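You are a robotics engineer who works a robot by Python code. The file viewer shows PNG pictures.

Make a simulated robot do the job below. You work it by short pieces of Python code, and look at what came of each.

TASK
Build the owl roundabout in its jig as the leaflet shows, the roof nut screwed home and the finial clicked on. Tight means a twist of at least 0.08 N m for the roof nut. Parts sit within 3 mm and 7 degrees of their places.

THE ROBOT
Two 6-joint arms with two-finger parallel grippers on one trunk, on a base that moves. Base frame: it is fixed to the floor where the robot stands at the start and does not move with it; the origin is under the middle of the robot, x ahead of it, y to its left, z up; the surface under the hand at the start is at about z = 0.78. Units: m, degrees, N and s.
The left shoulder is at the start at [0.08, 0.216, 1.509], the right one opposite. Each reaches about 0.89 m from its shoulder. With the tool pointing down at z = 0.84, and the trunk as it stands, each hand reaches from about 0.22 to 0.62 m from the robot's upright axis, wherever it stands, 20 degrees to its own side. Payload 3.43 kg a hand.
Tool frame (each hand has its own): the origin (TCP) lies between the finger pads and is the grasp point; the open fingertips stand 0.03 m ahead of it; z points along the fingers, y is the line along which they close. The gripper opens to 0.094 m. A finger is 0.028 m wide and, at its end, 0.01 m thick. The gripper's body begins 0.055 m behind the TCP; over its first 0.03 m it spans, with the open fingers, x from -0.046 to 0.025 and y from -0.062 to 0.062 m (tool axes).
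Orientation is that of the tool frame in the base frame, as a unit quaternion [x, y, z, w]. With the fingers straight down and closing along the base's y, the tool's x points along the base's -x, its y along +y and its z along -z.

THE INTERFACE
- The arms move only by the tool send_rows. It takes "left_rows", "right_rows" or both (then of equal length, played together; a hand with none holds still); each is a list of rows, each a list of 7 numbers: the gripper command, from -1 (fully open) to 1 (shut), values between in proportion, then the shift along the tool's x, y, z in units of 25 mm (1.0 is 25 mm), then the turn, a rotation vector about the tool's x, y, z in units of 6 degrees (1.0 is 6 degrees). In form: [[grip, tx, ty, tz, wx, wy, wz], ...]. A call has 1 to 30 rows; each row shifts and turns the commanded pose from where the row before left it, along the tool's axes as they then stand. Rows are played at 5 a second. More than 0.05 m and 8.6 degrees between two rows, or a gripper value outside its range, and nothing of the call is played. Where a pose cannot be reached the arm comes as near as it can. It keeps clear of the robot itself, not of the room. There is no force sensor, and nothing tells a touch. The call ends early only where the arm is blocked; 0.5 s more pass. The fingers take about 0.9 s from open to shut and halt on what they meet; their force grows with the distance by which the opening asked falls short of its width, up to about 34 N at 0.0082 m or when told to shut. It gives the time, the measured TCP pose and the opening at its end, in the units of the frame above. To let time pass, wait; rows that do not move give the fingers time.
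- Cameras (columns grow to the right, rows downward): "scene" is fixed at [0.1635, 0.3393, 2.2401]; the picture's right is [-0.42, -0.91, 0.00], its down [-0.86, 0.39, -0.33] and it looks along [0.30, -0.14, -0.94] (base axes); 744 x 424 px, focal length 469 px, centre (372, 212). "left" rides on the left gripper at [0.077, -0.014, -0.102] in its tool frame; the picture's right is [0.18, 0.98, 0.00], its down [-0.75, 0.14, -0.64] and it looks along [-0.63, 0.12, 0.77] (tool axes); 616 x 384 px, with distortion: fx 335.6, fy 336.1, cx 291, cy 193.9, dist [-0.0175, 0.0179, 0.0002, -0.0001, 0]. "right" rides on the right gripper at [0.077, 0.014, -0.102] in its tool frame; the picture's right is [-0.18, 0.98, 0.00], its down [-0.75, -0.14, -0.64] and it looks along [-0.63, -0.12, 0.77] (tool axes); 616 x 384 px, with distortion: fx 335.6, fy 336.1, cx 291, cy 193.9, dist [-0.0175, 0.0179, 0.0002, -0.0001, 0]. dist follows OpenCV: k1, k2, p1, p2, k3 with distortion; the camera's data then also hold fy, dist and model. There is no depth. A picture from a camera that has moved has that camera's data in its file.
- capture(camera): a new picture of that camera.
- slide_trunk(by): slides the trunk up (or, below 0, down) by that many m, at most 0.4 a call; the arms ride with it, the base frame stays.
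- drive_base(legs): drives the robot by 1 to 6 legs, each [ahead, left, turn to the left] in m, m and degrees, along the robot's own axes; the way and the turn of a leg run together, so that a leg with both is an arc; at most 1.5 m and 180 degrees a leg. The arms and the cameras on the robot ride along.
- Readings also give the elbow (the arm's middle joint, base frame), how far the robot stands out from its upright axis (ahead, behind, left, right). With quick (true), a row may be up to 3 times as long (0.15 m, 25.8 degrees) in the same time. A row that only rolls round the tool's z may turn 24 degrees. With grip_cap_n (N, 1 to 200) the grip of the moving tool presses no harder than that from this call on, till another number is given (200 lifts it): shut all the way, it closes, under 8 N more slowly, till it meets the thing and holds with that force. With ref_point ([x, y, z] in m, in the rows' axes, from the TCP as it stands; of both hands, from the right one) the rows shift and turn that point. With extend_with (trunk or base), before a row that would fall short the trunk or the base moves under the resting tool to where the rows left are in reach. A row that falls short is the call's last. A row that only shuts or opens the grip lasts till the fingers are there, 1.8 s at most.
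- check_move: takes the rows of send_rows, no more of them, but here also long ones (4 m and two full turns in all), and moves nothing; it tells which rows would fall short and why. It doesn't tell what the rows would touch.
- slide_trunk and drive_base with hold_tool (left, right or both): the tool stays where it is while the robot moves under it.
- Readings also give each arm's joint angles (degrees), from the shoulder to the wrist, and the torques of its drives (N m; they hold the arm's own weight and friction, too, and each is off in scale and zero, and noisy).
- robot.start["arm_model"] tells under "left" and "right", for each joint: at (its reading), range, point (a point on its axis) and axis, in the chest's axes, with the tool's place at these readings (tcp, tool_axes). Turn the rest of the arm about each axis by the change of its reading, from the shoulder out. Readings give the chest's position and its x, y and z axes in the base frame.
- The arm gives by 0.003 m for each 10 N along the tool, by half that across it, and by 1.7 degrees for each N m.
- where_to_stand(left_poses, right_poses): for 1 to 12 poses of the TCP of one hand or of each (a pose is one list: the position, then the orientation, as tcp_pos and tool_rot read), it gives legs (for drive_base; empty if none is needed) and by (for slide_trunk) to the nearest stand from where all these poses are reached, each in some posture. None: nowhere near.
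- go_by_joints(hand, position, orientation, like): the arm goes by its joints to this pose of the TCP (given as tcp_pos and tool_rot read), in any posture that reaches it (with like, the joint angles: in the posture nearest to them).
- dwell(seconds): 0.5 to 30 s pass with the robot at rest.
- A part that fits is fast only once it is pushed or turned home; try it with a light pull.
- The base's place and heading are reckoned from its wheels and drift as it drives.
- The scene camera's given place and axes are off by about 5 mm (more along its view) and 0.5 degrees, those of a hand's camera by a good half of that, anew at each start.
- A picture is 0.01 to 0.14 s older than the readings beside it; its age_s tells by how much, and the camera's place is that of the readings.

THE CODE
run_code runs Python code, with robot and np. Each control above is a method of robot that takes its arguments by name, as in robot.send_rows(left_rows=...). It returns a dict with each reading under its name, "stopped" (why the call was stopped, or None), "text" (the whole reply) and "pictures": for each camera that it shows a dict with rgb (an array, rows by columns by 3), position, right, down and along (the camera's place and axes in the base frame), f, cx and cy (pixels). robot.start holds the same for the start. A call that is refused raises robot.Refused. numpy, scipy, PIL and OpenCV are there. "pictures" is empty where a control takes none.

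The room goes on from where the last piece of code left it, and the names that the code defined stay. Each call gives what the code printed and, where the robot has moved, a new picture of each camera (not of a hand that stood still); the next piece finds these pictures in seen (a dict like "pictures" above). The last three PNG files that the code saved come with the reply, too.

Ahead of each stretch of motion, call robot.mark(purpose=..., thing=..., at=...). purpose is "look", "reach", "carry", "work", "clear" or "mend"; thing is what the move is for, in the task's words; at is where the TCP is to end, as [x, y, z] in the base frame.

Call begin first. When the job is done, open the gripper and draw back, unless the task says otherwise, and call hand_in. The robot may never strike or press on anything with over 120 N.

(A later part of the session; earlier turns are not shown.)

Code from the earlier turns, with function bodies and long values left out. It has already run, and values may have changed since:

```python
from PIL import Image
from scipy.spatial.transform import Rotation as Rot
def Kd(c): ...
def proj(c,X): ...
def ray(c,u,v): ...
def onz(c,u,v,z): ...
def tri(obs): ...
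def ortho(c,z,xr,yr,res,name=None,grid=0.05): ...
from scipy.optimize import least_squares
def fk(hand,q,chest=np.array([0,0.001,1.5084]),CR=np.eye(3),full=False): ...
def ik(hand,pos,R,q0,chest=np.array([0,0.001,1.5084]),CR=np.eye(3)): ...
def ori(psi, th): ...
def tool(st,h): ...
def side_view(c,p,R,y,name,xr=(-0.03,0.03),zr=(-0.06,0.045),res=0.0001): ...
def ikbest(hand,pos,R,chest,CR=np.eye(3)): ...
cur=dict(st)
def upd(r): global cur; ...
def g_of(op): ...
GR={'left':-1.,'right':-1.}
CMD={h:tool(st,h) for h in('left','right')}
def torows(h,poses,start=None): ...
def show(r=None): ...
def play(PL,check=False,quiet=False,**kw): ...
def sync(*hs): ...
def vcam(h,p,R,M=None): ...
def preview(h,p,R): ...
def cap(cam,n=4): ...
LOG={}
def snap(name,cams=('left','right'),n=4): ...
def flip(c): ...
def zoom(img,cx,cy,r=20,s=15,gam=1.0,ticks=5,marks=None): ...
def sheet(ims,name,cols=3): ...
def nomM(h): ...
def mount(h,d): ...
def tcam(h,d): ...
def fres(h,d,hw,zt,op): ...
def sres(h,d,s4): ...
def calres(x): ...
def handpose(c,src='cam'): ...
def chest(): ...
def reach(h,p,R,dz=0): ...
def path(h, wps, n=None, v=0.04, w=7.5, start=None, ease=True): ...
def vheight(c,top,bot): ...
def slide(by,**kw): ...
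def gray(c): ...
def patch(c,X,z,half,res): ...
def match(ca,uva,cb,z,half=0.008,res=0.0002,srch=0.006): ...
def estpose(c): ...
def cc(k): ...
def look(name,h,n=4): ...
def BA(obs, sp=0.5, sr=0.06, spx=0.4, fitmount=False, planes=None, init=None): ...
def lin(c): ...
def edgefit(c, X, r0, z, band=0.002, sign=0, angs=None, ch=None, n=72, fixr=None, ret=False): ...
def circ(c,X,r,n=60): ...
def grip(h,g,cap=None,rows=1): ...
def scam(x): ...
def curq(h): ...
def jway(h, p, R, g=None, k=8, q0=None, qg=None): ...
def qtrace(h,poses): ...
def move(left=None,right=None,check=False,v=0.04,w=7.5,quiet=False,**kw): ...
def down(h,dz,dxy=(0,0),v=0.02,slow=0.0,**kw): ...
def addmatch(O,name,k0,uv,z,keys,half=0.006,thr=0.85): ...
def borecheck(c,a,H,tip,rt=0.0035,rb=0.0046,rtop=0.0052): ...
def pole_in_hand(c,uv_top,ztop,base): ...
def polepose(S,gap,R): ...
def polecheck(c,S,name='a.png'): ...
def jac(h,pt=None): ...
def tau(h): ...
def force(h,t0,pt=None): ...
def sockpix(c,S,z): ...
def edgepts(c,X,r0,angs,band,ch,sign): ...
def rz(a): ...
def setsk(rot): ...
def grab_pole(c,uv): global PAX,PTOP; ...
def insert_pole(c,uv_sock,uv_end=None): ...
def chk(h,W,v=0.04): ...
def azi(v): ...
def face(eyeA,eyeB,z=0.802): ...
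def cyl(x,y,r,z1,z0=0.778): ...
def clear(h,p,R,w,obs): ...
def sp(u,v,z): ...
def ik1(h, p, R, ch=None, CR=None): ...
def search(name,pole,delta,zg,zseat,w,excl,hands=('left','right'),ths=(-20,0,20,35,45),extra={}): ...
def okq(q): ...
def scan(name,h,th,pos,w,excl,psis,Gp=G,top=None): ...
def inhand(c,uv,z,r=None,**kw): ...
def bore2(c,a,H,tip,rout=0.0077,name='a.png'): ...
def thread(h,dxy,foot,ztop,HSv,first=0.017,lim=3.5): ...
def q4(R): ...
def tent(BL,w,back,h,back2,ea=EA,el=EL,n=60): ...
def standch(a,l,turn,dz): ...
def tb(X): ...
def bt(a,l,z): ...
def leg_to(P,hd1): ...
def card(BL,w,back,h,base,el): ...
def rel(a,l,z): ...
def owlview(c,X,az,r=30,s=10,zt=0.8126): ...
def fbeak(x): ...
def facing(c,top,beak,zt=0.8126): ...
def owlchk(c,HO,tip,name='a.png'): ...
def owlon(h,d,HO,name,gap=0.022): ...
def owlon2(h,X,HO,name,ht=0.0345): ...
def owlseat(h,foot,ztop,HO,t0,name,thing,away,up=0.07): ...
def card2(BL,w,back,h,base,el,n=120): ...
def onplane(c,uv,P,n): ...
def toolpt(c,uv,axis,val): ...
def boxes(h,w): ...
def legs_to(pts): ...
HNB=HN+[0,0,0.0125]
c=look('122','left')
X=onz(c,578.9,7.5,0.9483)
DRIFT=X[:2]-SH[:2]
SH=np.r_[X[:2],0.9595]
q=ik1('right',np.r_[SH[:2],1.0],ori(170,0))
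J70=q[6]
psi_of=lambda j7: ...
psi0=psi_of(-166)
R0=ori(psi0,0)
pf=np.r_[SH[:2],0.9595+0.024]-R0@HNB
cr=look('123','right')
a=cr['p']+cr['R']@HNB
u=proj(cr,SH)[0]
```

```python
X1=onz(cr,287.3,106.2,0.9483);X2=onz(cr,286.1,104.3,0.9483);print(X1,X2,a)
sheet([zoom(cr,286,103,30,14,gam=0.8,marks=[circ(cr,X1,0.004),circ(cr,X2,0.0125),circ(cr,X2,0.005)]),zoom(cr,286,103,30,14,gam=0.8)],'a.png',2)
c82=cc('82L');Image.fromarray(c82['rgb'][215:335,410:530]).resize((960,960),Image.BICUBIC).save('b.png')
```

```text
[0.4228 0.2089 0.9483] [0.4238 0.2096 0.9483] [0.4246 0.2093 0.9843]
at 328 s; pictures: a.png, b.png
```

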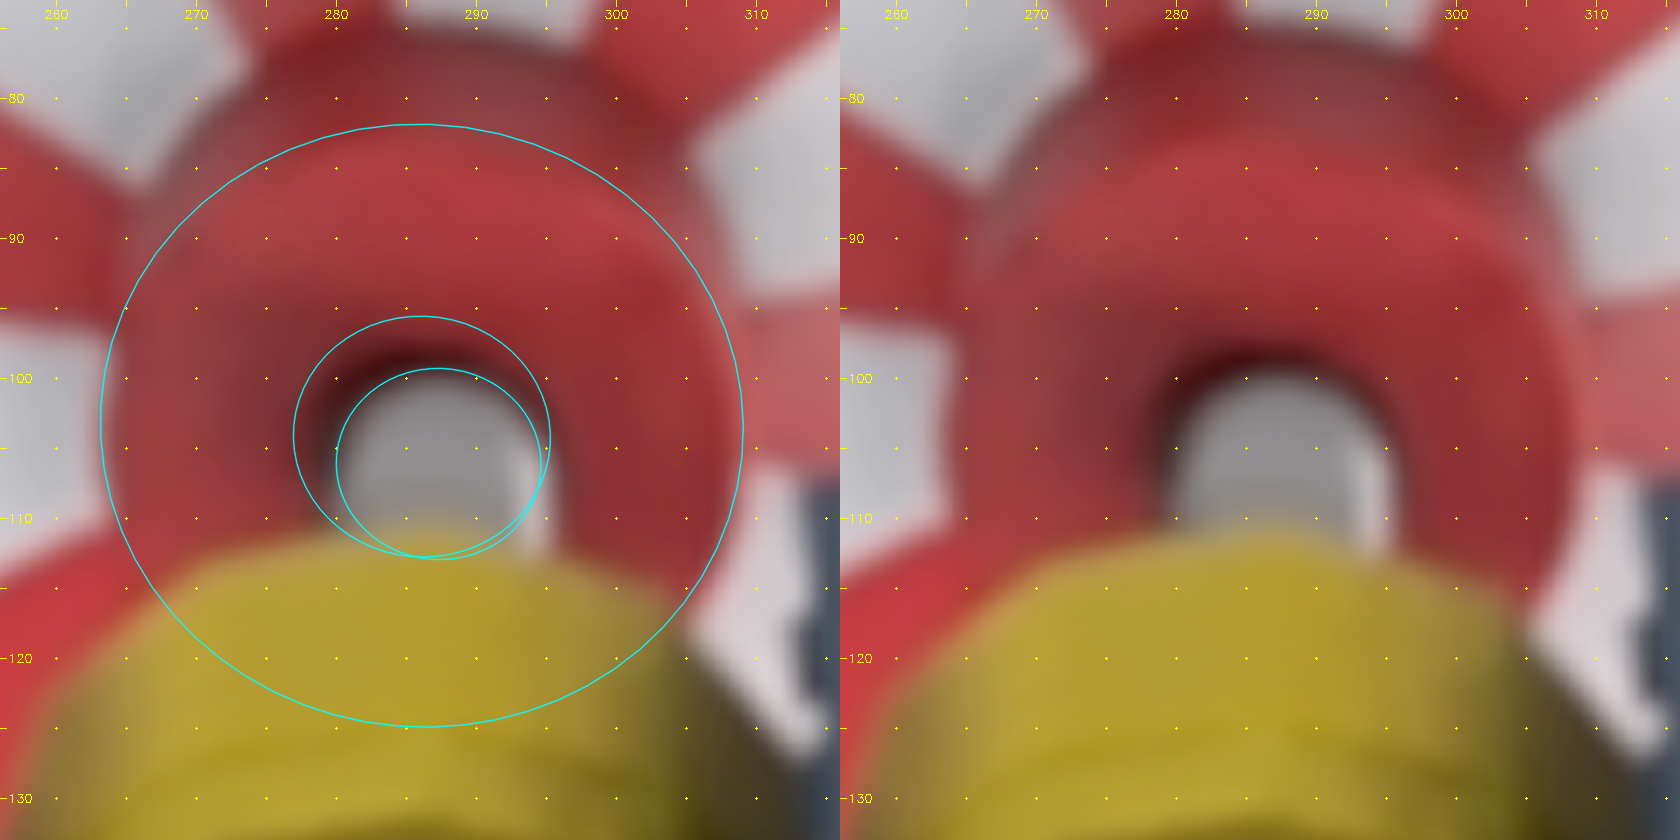

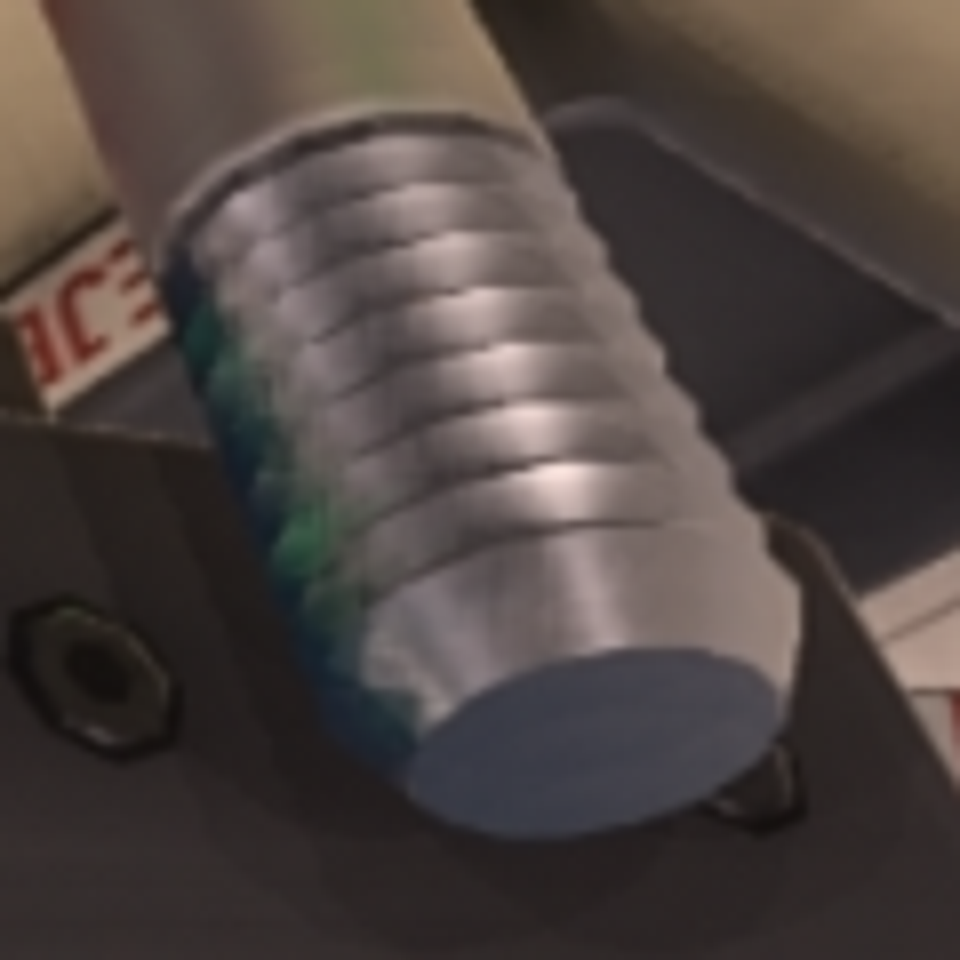

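```python
SH=np.array([0.4230,0.2090,0.9595])
R0=ori(psi0,0)
pt=np.r_[SH[:2],0.9595+0.004]-R0@HNB
t0=tau('right')
move(right=[(pt,R0,1,0.007)],quiet=True)
cr=look('124','right');e=(pt-cr['p']);print('left over',e);c124=cr
p=CMD['right'][0]+np.r_[e[:2]*(0.7 if np.linalg.norm(e[:2])>0.0007 else 0),0]
zt=0.9560-(R0@HNB)[2]
move(right=[(np.r_[p[:2],zt],R0,1,0.002)],quiet=True)
cr=look('125','right');a=cr['p']+cr['R']@HNB;print(a,force('right',t0,a),tau('right')-t0)
sheet([zoom(c124,285,135,65,6,gam=0.7),zoom(cr,285,135,65,6,gam=0.7,marks=[circ(cr,np.r_[SH[:2],0.935],0.0125)])],'a.png',2)
```

```text
124R est-cmd mm [-0.6 -0.2 -1.1] cam/tcp/fk [array([ 0.6, -1.4, -0.4]), array([-0.2,  0.2, -0.3]), array([-0.3,  1.2,  0.6])]
left over [0.0006 0.0002 0.0011]
125R est-cmd mm [-0.3  0.4  0.4] cam/tcp/fk [array([ 0.4, -0.9,  0.4]), array([ 0.1, -0.7, -1. ]), array([-0.5,  1.7,  0.5])]
[0.422  0.2089 0.9564] ('hand pushes with', array([ 0.8, -0.1, -1.5]), 'z only', np.float64(0.2)) [-0.58 -1.12 -0.23 -0.04  0.25  0.02]
at 331 s; pictures: scene, right, a.png
```

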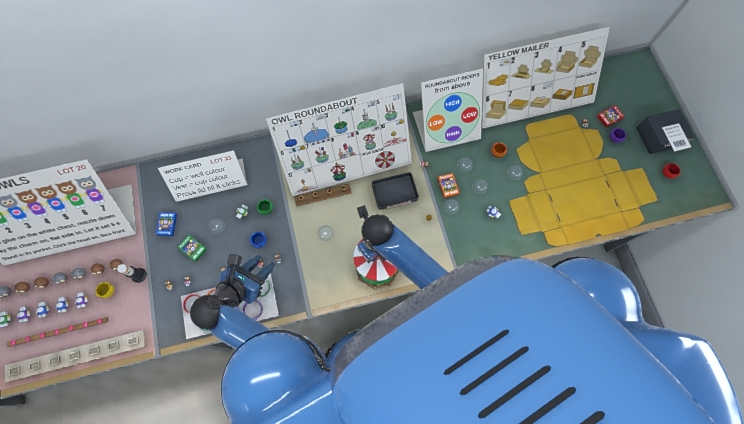

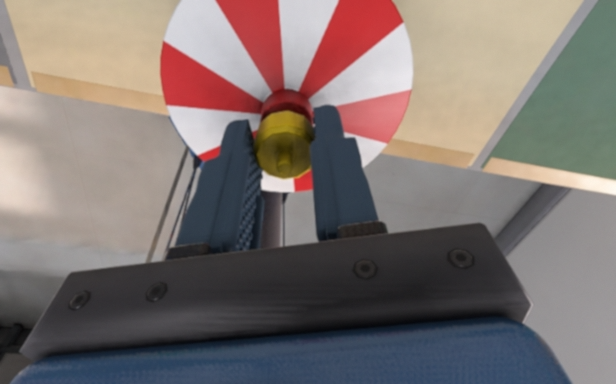

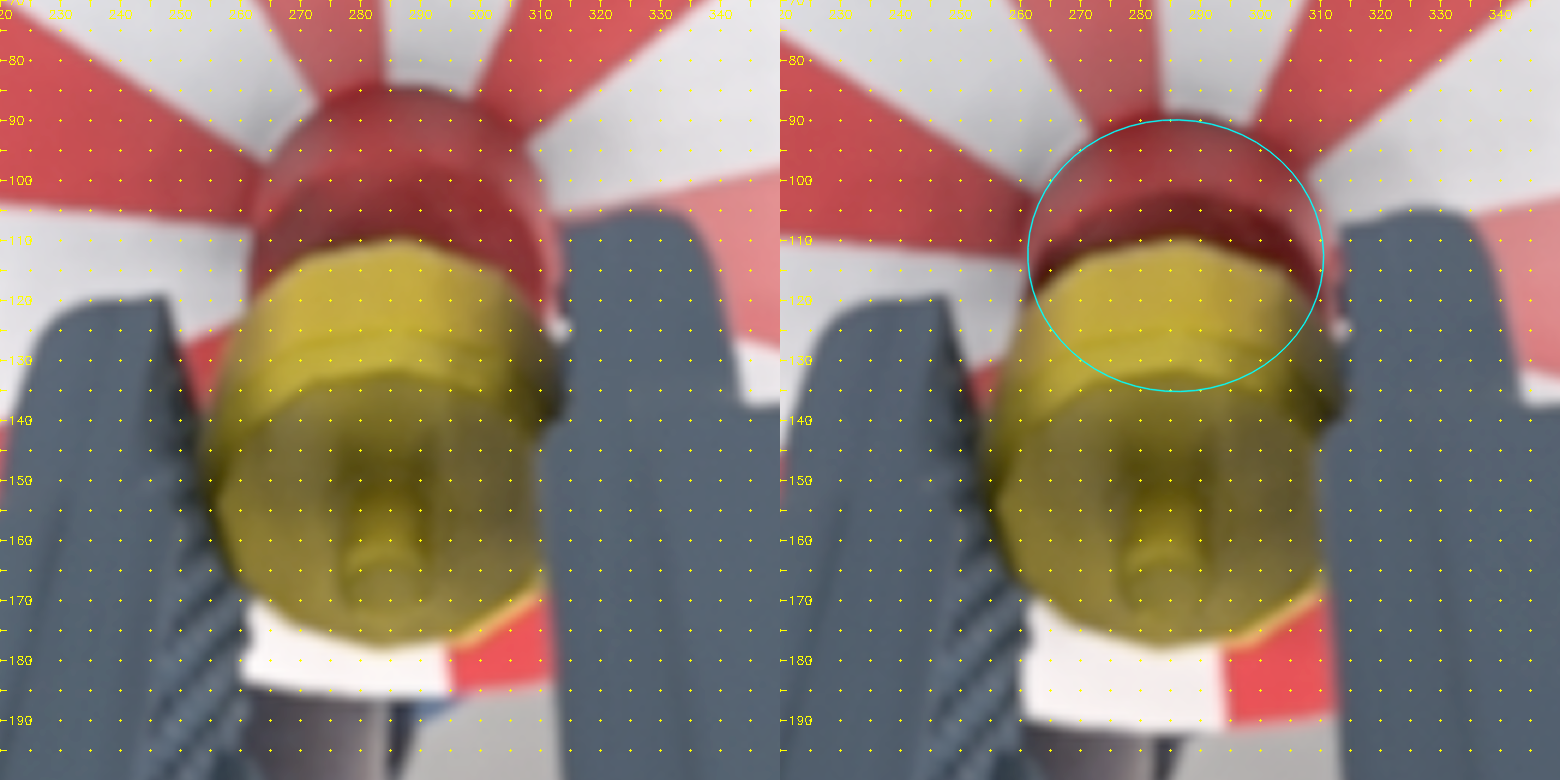

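```python
from scipy import ndimage as ndi
def rimfit(c,X0=None,z=0.9125,r0=0.069,show_=False):
    X0=SH if X0 is None else X0
    im=ndi.gaussian_filter(c['rgb'].astype(float),(0.7,0.7,0));x=np.array([X0[0],X0[1],r0])
    for band in(0.005,0.002):
        P=[];rs=np.linspace(-band,band,41)
        for a in np.radians(np.arange(0,360,1.5)):
            d=np.array([np.cos(a),np.sin(a)]);Q=np.c_[x[0]+(x[2]+rs)*d[0],x[1]+(x[2]+rs)*d[1],np.full(41,z)];uv=proj(c,Q)
            u,v=uv[20]
            if uv[:,1].min()<2 or uv[:,0].min()<2 or uv[:,0].max()>613: continue
            if v>95 and (abs(u-290)<55+(v-95)*0.42) or v>215: continue
            pr=np.array([ndi.map_coordinates(im[...,k],[uv[:,1],uv[:,0]],order=1) for k in range(3)]).T
            g=np.linalg.norm(np.gradient(pr,axis=0),axis=1);i=np.argmax(g)
            if i<2 or i>38: continue
            w=np.maximum(g-0.6*g[i],0);w[:max(0,i-8)]=0;w[i+9:]=0;rr=(w@rs)/w.sum();P.append(x[:2]+(x[2]+rr)*d)
        P=np.array(P);s=least_squares(lambda t:(np.linalg.norm(P-t[:2],axis=1)-t[2])*1000,x,loss='soft_l1',f_scale=0.15,x_scale=1e-3);x=s.x
    return x,len(P),np.median(abs(s.fun))
for k in('123R','124R','125R','114R'):
    ck=cc(k);x,n,e=rimfit(ck,SH if k!='114R' else SH-np.r_[DRIFT,0]);print(k,x.round(5),n,round(e,2),'cam height over rim',round(ck['position'][2]-0.9125,4))
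```

```text
123R [0.421  0.2094 0.0696] 105 0.07 cam height over rim 0.207
124R [0.4217 0.2088 0.0692] 107 0.09 cam height over rim 0.1844
125R [0.4216 0.2086 0.0691] 108 0.1 cam height over rim 0.1787
114R [0.4297 0.2052 0.0691] 153 0.09 cam height over rim 0.2468
at 331 s; pictures: none, as the robot has not moved
```

```python
def nutz(c):
    x,n,e=rimfit(c);h=(c['position'][2]-0.9125)*0.0692/x[2]
    return round(0.9125+h-0.1348,4),x.round(4),n
p,R=CMD['right']
robot.mark(purpose='work',thing='roof nut',at=list(np.r_[SH[:2],0.9483+0.0323]))
move(right=[(p+[0.0004,0,-0.003],R,1,0.0015)],quiet=True)
cr=look('126','right');a=cr['p']+cr['R']@HNB;print(a,force('right',t0,a),tau('right')-t0,nutz(cr),nutz(cc('125R')))
sheet([zoom(cc('125R'),285,135,65,6,gam=0.7),zoom(cr,285,135,65,6,gam=0.7)],'a.png',2)
```

```text
126R est-cmd mm [-0.5 -0.1  0.8] cam/tcp/fk [array([ 0.7, -0.8,  0.2]), array([-0.4, -0.5, -0. ]), array([-0.3,  1.3, -0.2])]
[0.4219 0.2088 0.9542] ('hand pushes with', array([-0. ,  0. ,  0.3]), 'z only', np.float64(0.3)) [-0.66  0.02  0.16 -0.14  0.08 -0.04] (np.float64(0.9538), array([0.4217, 0.2089, 0.0694]), 108) (np.float64(0.9566), array([0.4216, 0.2086, 0.0691]), 108)
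at 332 s; pictures: scene, a.png
```

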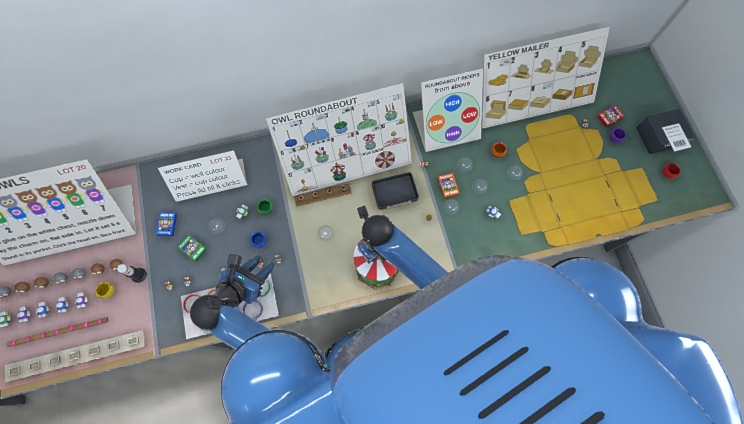

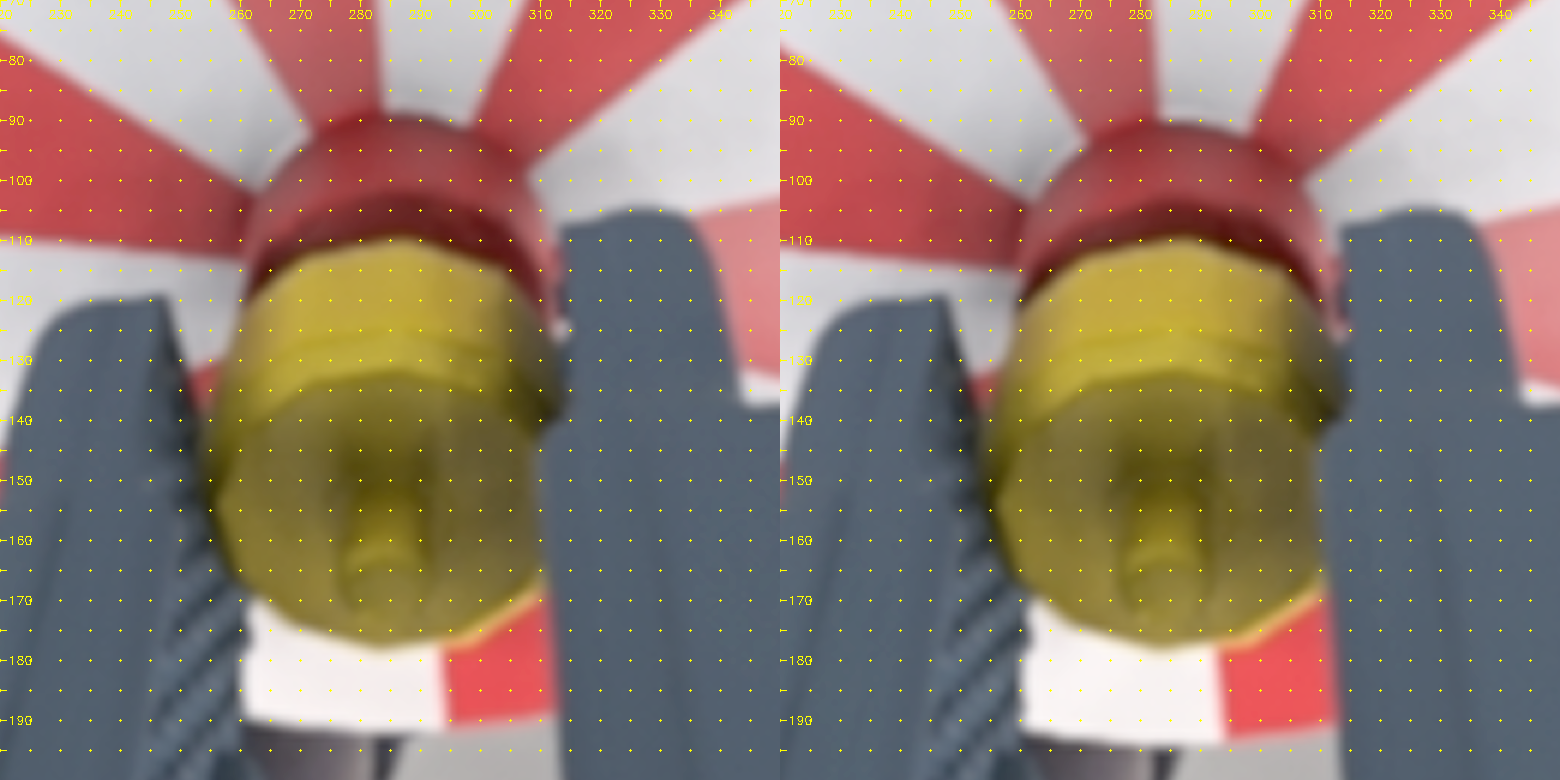

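```python
import inspect
show()
print(CMD, GR)
print([k for k in cur.keys()])
```

```text
left tcp [0.4897 0.5142 1.0618] err mm [-1.  -0.1  0. ] deg [ 0.15  0.12 -0.08] open 0.0312 q [46.0, -12.0, 0.0, 120.3, 46.0, -101.3, 104.6] tau [1.01, 4.84, -1.05, 6.46, 0.99, 0.17, -0.19]
right tcp [0.4213 0.2083 0.9865] err mm [-0.4 -0.5 -0. ] deg [ 0.02  0.03 -0.04] open 0.0275 q [-37.5, 1.6, 0.0, 103.7, -0.4, -105.5, -165.7] tau [-1.39, 9.84, -0.86, 6.83, 0.0, 0.14, -0.12]
t 331.7 stopped None chest [0.0593, 0.2763, 1.5043] base [0.0602, 0.2772, -10.9]
{'left': (array([0.4907, 0.5143, 1.0618]), array([[ 0.4288, -0.796 ,  0.4273],
       [-0.5625, -0.6053, -0.5632],
       [ 0.707 ,  0.0011, -0.7072]])), 'right': (array([0.4217, 0.2088, 0.9865]), array([[ 0.9774,  0.2115, -0.0009],
       [ 0.2115, -0.9774, -0.0065],
       [-0.0023,  0.0061, -1.    ]]))} {'left': 0.34042553191489366, 'right': 1.0}
['stopped', 'text', 't', 'left_tcp_pos', 'left_tool_rot', 'left_opening', 'left_joint angles', 'left_joint torques', 'left_elbow', 'right_tcp_pos', 'right_tool_rot', 'right_opening', 'right_joint angles', 'right_joint torques', 'right_elbow', 'trunk travel left (down, up)', 'robot x, y, heading', 'stands out', 'chest position', 'chest axes', 'pictures', 'arm_model', "right joints allow a turn about the tool's z of", 'left hand out of reach, approached as far as the arm can', "left joints allow a turn about the tool's z of"]
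at 332 s; pictures: none, as the robot has not moved
```

```python
c=look('127','right')
Image.fromarray(c['rgb'].astype(np.uint8)).resize((1232,768),Image.LANCZOS).save('a.png')
print(nutz(c))
import os
print([f for f in os.listdir('.') if 'leaf' in f.lower()][:30], len(os.listdir('.')))
snap('127s',('left','scene'),3)
print([k for k in LOG.keys()][-6:])
print(robot.start['text'][:3000])
```

```text
127R est-cmd mm [0. 0. 0.] cam/tcp/fk [array([ 0.7, -0.8,  0.2]), array([-0.4, -0.5, -0. ]), array([-0.3,  1.3, -0.2])]
(np.float64(0.9538), array([0.4216, 0.2089, 0.0694]), 108)
[] 10
['124R', '125R', '126R', '127R', '127sL', '127sS']
t: 0.0
left_tcp_pos: [0.4789, 0.4221, 1.0685]
left_tool_rot: [0.0, 1.0, 0.0, 0.0]
left_opening: 0.0937
left_joint angles: [27.3, 17.6, 0.0, 97.3, 0.0, -114.9, -27.3]
left_joint torques: [1.27, 15.28, -1.55, 6.08, -0.07, -0.15, -0.17]
left_elbow: [0.2107, 0.2828, 1.1729]
right_tcp_pos: [0.5448, -0.1179, 1.0254]
right_tool_rot: [0.0, 1.0, 0.0, 0.0]
right_opening: 0.094
right_joint angles: [-11.9, 20.0, 0.0, 85.7, 0.0, -105.7, 11.9]
right_joint torques: [-1.28, 15.31, -0.82, 6.88, 0.02, 0.09, -0.07]
right_elbow: [0.2376, -0.1837, 1.1823]
trunk travel left (down, up): [-0.84, 0.0]
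robot x, y, heading: [0.0015, 0.002, 0.0]
stands out: [0.591, 0.332, 0.484, 0.304]
chest position: [0.0, 0.001, 1.5084]
chest axes: [[1.0, 0.0, -0.0002], [0.0, 1.0, -0.0001], [0.0002, 0.0001, 1.0]]
at 332 s; pictures: a.png
```

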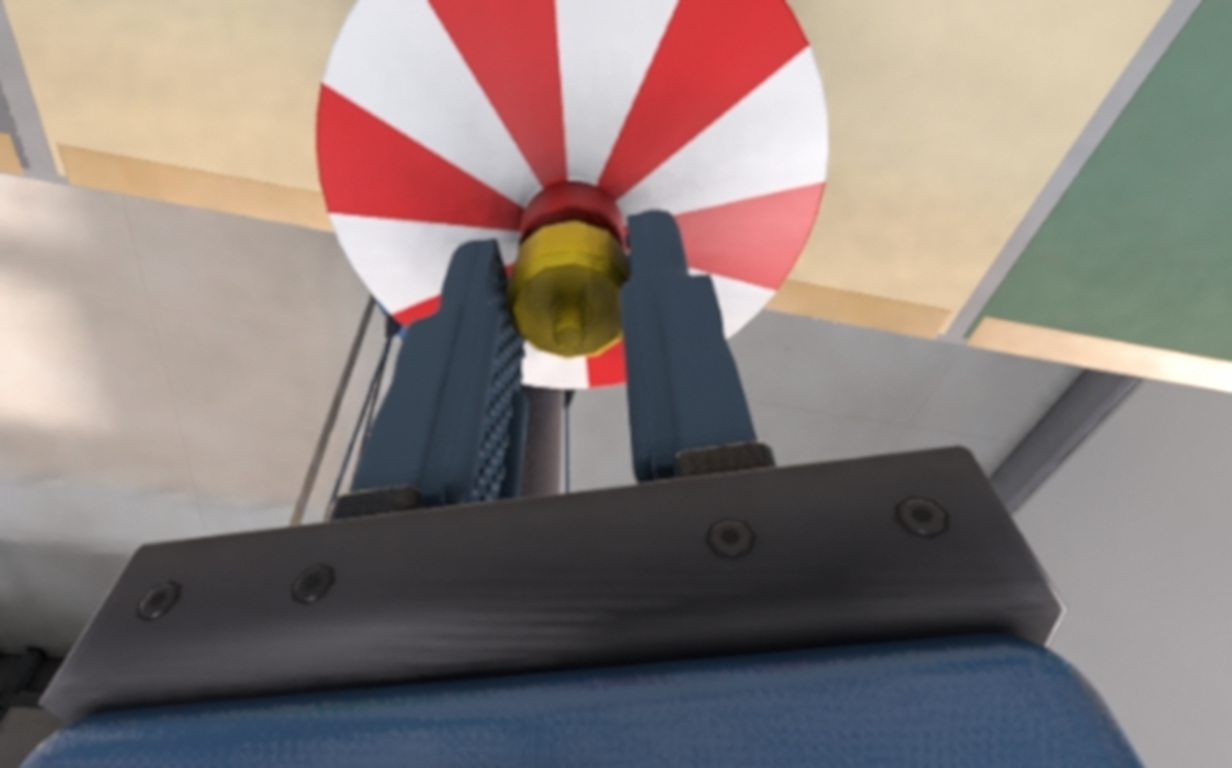

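```python
p,R=CMD['right']
robot.mark(purpose='work',thing='roof nut',at=[float(p[0]),float(p[1]),float(p[2]-0.0015)])
def taus(h='right',n=6):
    T=[]
    for i in range(n):
        r=robot.capture(camera=h);T.append(r[h+'_joint torques'] if h+'_joint torques' in r else [np.nan]*7)
    return np.mean(T,0).round(3),np.std(T,0).round(3)
print(taus())
print('t0',t0)
move(right=[(p+[0,0,-0.0015],R)])
print(force('right',t0))
snap('128',('right',),4);c=cc('128R');print(nutz(c), c['p'])
print(taus())
```

```text
(array([nan, nan, nan, nan, nan, nan, nan]), array([nan, nan, nan, nan, nan, nan, nan]))
t0 [-0.73  9.82  6.67  0.14  0.06 -0.08]
left tcp [0.4899 0.514  1.0617] err mm [-0.8 -0.3 -0.1] deg [ 0.15  0.12 -0.08] open 0.0312 q [46.0, -12.0, 0.0, 120.3, 46.0, -101.3, 104.6] tau [1.13, 5.0, -1.15, 6.33, 1.08, 0.15, -0.17]
right tcp [0.4216 0.2076 0.9844] err mm [-0.1 -1.2 -0.6] deg [ 0.02  0.03 -0.04] open 0.0276 q [-37.5, 1.6, 0.0, 103.5, -0.3, -105.3, -165.8] tau [-1.21, 9.31, -0.41, 7.53, 0.26, 0.15, -0.17]
t 332.1 stopped None chest [0.0596, 0.2761, 1.5043] base [0.0602, 0.2771, -11.0]
('hand pushes with', array([-0.2,  0.7,  1.6]), 'z only', np.float64(1.7))
(np.float64(0.9515), array([0.4213, 0.2088, 0.0696]), 108) [0.422  0.2085 0.9847]
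(array([nan, nan, nan, nan, nan, nan, nan]), array([nan, nan, nan, nan, nan, nan, nan]))
at 332 s; pictures: scene
```

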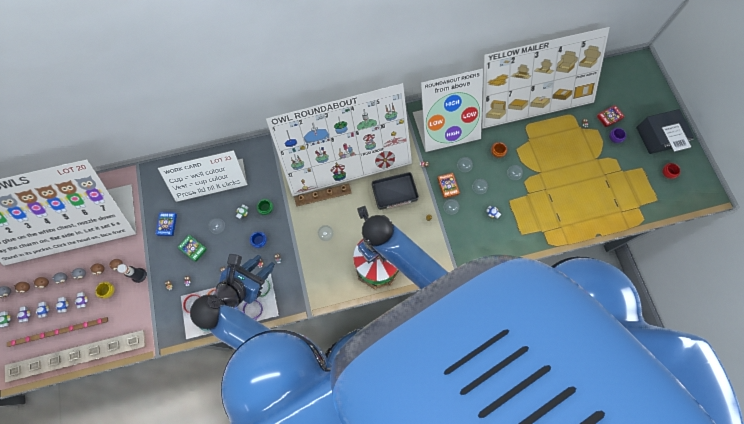

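```python
ims=[zoom(cc(k),286,135,48,6,0.8) for k in('125R','127R','128R')]
sheet(ims,'a.png',3)
cL=cc('127sL');snap('128s',('left',),4);cL2=cc('128sL')
sheet([zoom(cL,570,30,45,8,0.8),zoom(cL2,570,30,45,8,0.8)],'b.png',2)
```

```text
at 332 s; pictures: a.png, b.png
```

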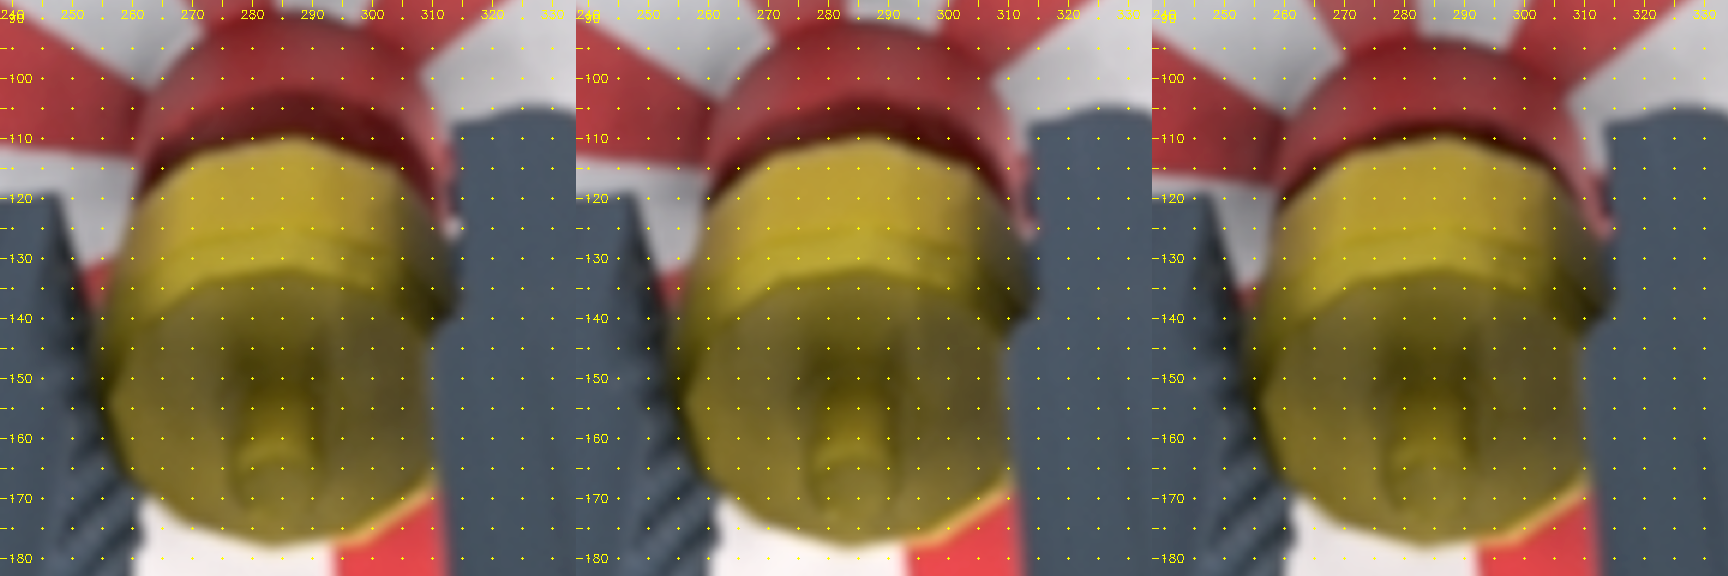

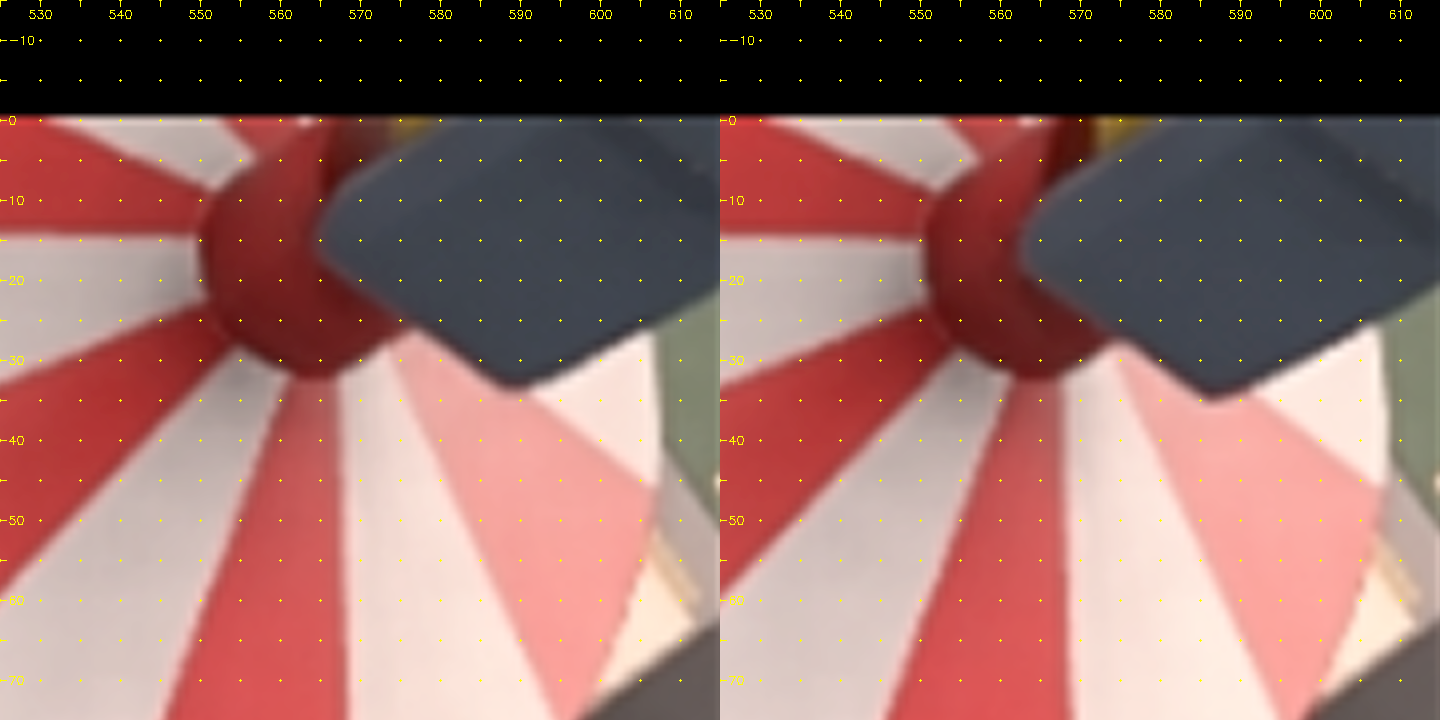

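```python
def ring(X,r,n=24): 
    a=np.linspace(0,2*np.pi,n,endpoint=False);return np.c_[X[0]+r*np.cos(a),X[1]+r*np.sin(a),np.full(n,X[2])]
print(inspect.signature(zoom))
c=cc('128R');x,_,_=rimfit(c)
nb=c['p']+c['R']@HNB
print(nb,x)
M=np.r_[ring([x[0],x[1],0.9483],0.0125),ring(nb,0.0143)]
c7=cc('127R');x7,_,_=rimfit(c7);nb7=c7['p']+c7['R']@HNB
M7=np.r_[ring([x7[0],x7[1],0.9483],0.0125),ring(nb7,0.0143)]
try:
    ims=[zoom(c7,286,120,36,10,0.6,M7),zoom(c,286,120,36,10,0.6,M)]
except Exception as e:
    print(e);ims=[zoom(c7,286,120,36,10,0.6,proj(c7,M7)),zoom(c,286,120,36,10,0.6,proj(c,M))]
sheet(ims+[zoom(c7,286,120,36,10,0.5),zoom(c,286,120,36,10,0.5)],'a.png',2)
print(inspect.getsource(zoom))
```

```text
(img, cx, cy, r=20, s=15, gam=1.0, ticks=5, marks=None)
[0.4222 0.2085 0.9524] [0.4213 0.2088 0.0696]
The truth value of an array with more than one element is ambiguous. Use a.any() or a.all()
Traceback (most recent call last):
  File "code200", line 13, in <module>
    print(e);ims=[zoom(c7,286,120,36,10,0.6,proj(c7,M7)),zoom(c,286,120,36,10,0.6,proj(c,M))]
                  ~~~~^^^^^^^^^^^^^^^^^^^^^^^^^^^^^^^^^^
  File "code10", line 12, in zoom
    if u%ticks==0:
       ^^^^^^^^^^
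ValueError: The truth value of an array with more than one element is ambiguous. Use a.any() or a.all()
at 332 s; pictures: none, as the robot has not moved
```

```python
ims=[zoom(c7,286,120,36,10,0.6,1000,marks=proj(c7,M7)),zoom(c,286,120,36,10,0.6,1000,marks=proj(c,M))]
sheet(ims+[zoom(c7,286,120,36,10,0.5,1000),zoom(c,286,120,36,10,0.5,1000)],'a.png',2)
```

```text
at 332 s; pictures: a.png
```

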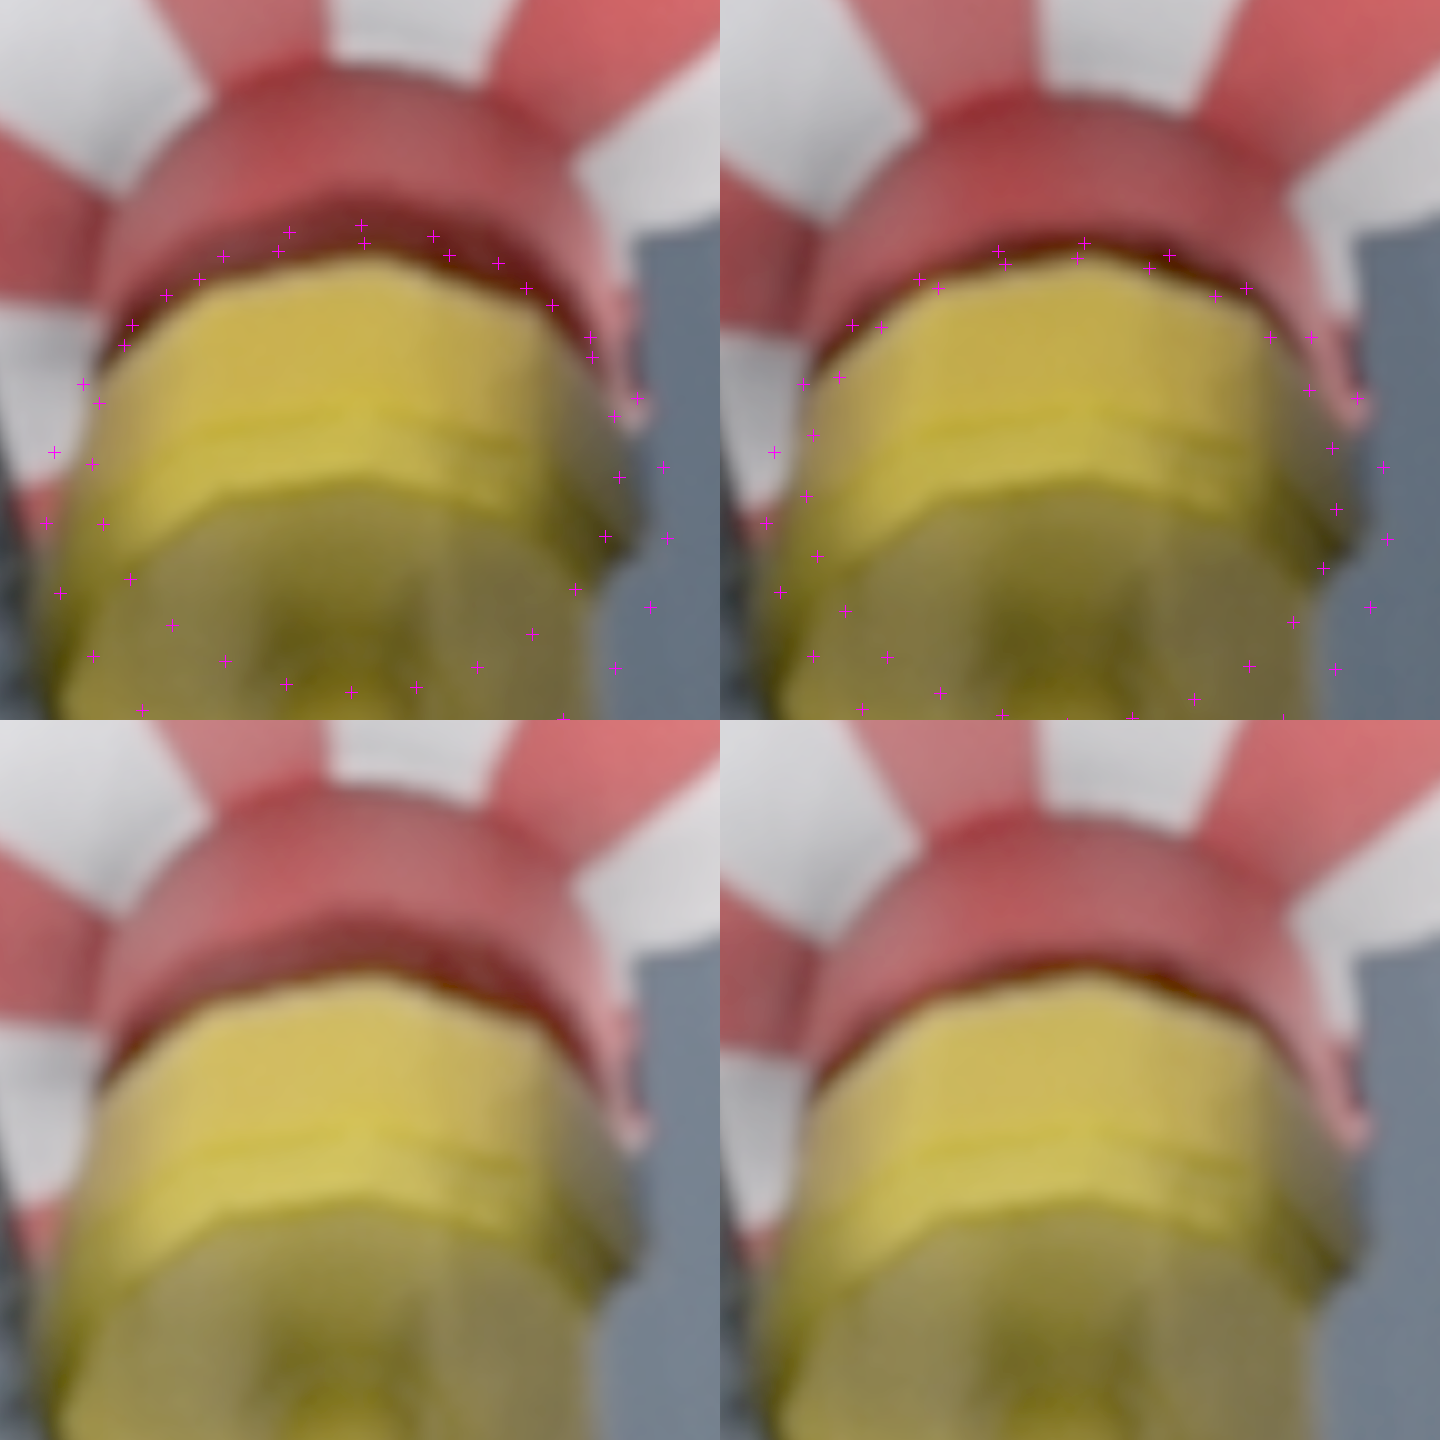

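```python
p,R=CMD['right']
move(right=[(p+[0,0,-0.0015],R)])
print(force('right',t0))
snap('129',('right',),4);c=cc('129R');print(nutz(c), c['p'],CMD['right'][0])
sheet([zoom(cc(k),286,135,48,6,0.6) for k in('127R','128R','129R')],'a.png',3)
```

```text
left tcp [0.4894 0.5138 1.0621] err mm [-1.3 -0.5  0.3] deg [ 0.18  0.1  -0.18] open 0.0312 q [46.0, -12.0, 0.0, 120.3, 46.0, -101.3, 104.6] tau [1.11, 4.51, -0.84, 6.25, 1.01, 0.3, -0.3]
right tcp [0.4218 0.2075 0.9844] err mm [ 0.1 -1.3  0.9] deg [ 0.02  0.03 -0.04] open 0.0275 q [-37.4, 1.7, 0.0, 103.3, -0.3, -105.2, -165.8] tau [-2.53, 9.27, -0.67, 5.89, 0.18, 0.39, 0.0]
t 332.7 stopped None chest [0.0577, 0.2741, 1.5043] base [0.0602, 0.2771, -11.0]
('hand pushes with', array([ 1.1,  1.4, -3.4]), 'z only', np.float64(-2.3))
(np.float64(0.9514), array([0.4211, 0.2081, 0.0696]), 107) [0.4219 0.2077 0.9846] [0.4217 0.2088 0.9835]
at 333 s; pictures: scene, a.png
```

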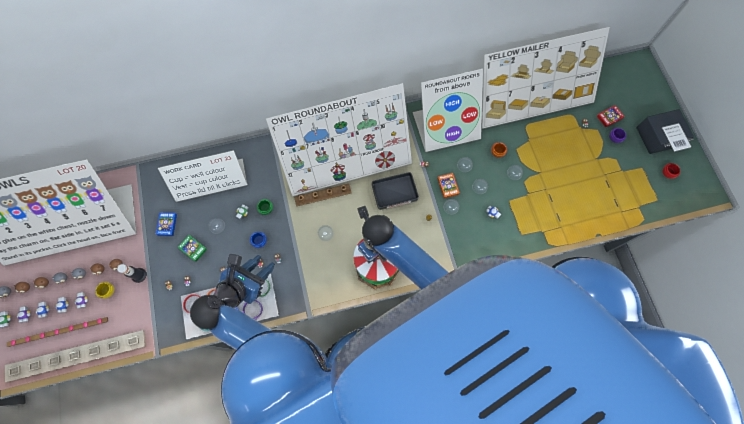

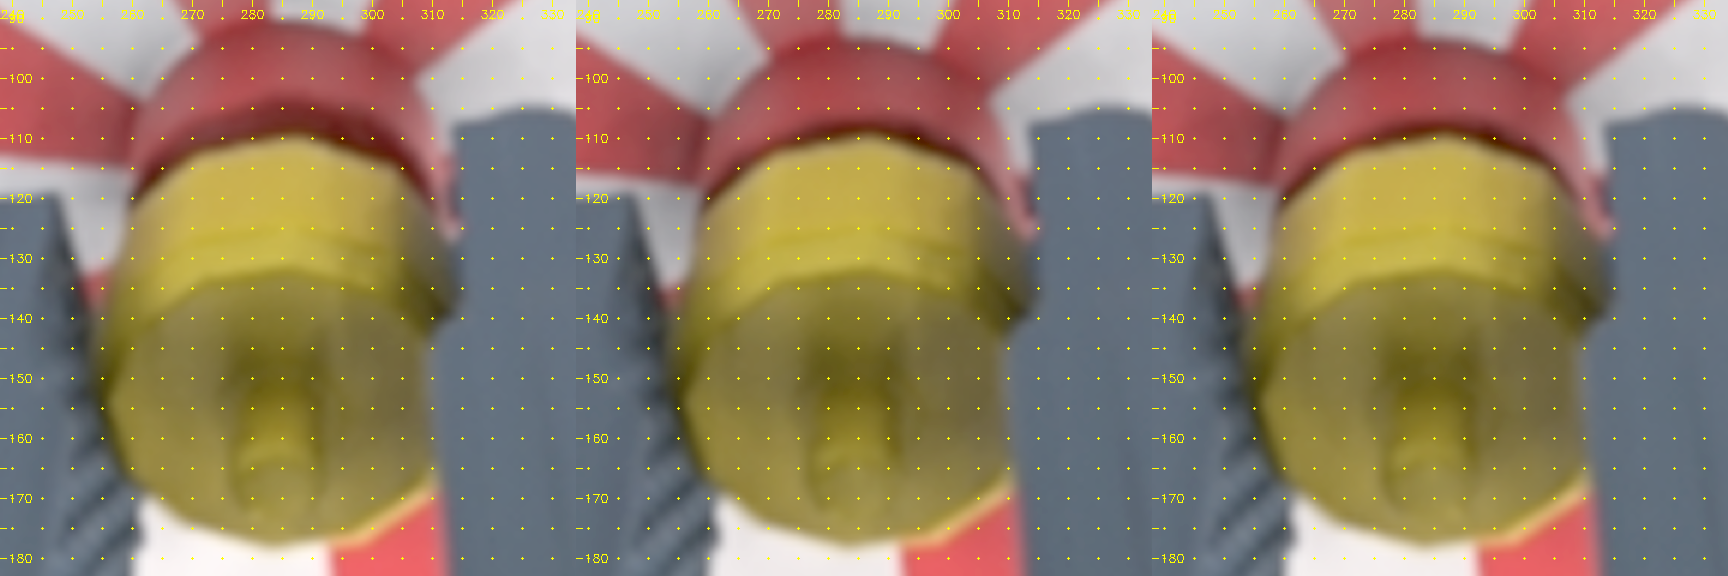

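```python
def roll(deg,step=22,g=None,first=None,**kw):
    p,R=CMD['right'];g=GR['right'] if g is None else g
    n=int(np.ceil(abs(deg)/step))
    rows=[[float(g),0,0,0,0,0,float(deg/n/6)]]*n
    txt=robot.check_move(right_rows=rows)['text']
    if 'short' in txt: print(txt);raise RuntimeError('short')
    r=upd(robot.send_rows(right_rows=rows,**kw))
    CMD['right']=(p,R@Rot.from_euler('z',deg,degrees=True).as_matrix());GR['right']=g
    p2,R2=tool(r,'right');print('stopped',r['stopped'],'t',r['t'],'tcp',p2,'err',((p2-p)*1000).round(1),np.degrees(Rot.from_matrix(CMD['right'][1].T@R2).as_rotvec()).round(2),'open',r['right_opening'],'q',r['right_joint angles'],'tau',r['right_joint torques'])
    return r
robot.mark(purpose='work',thing='roof nut',at=[0.422,0.208,0.984])
r=roll(130)
snap('130',('right',),4);c=cc('130R');print(nutz(c), c['p'],CMD['right'][0])
sheet([zoom(cc(k),286,135,48,6,0.6) for k in('129R','130R')],'a.png',2)
```

```text
stopped None t 334.2 tcp [0.4217 0.2079 0.984 ] err [ 0.  -0.9  0.5] [ 0.32 -0.21  0.2 ] open 0.0275 q [-37.6, 1.4, 0.0, 103.6, -0.5, -104.8, -35.5] tau [-1.46, 7.02, -0.54, 4.92, 0.0, -0.75, -0.01]
(np.float64(0.9514), array([0.4228, 0.2089, 0.0697]), 109) [0.4215 0.2085 0.9847] [0.4217 0.2088 0.9835]
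at 334 s; pictures: scene, right, a.png
```

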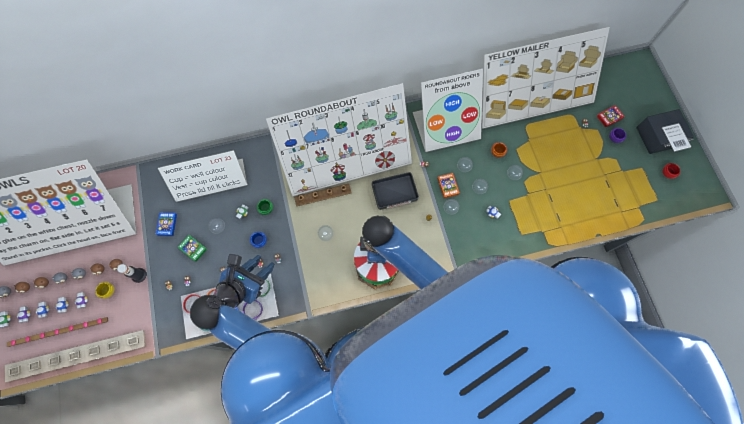

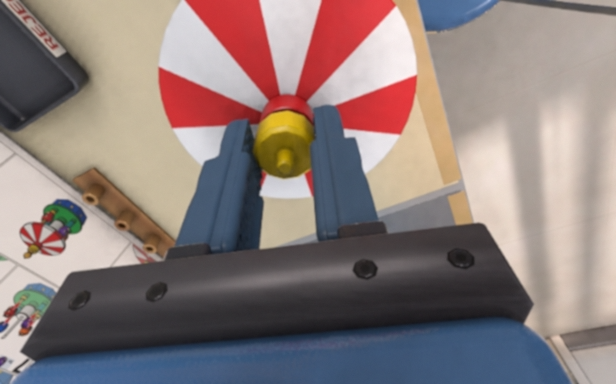

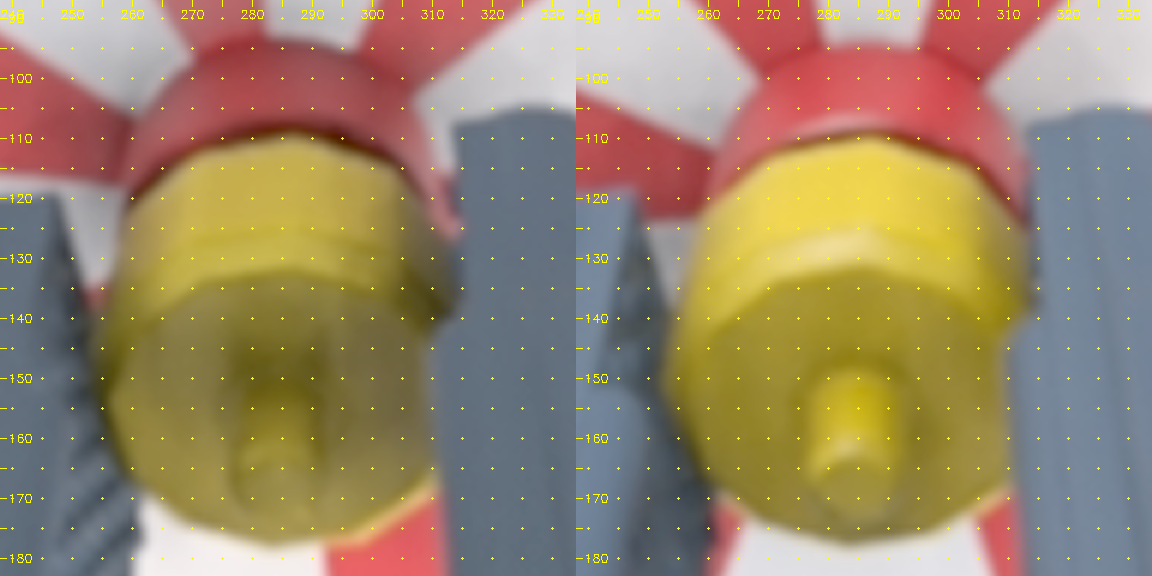

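```python
r=roll(100,step=24)
snap('131',('right',),4);c=cc('131R');print(nutz(c), c['p'],CMD['right'][0])
sheet([zoom(cc(k),286,135,48,6,0.6) for k in('129R','130R','131R')],'a.png',3)
```

```text
stopped None t 335.9 tcp [0.4208 0.2082 0.9841] err [-0.9 -0.6  0.6] [-0.11 -0.25  0.38] open 0.0275 q [-37.4, 1.5, 0.0, 103.4, -0.3, -104.9, 64.5] tau [-2.26, 7.75, -0.5, 5.44, 0.41, -0.32, -0.02]
(np.float64(0.9503), array([0.4225, 0.2083, 0.0696]), 109) [0.4219 0.209  0.9839] [0.4217 0.2088 0.9835]
at 336 s; pictures: scene, right, a.png
```

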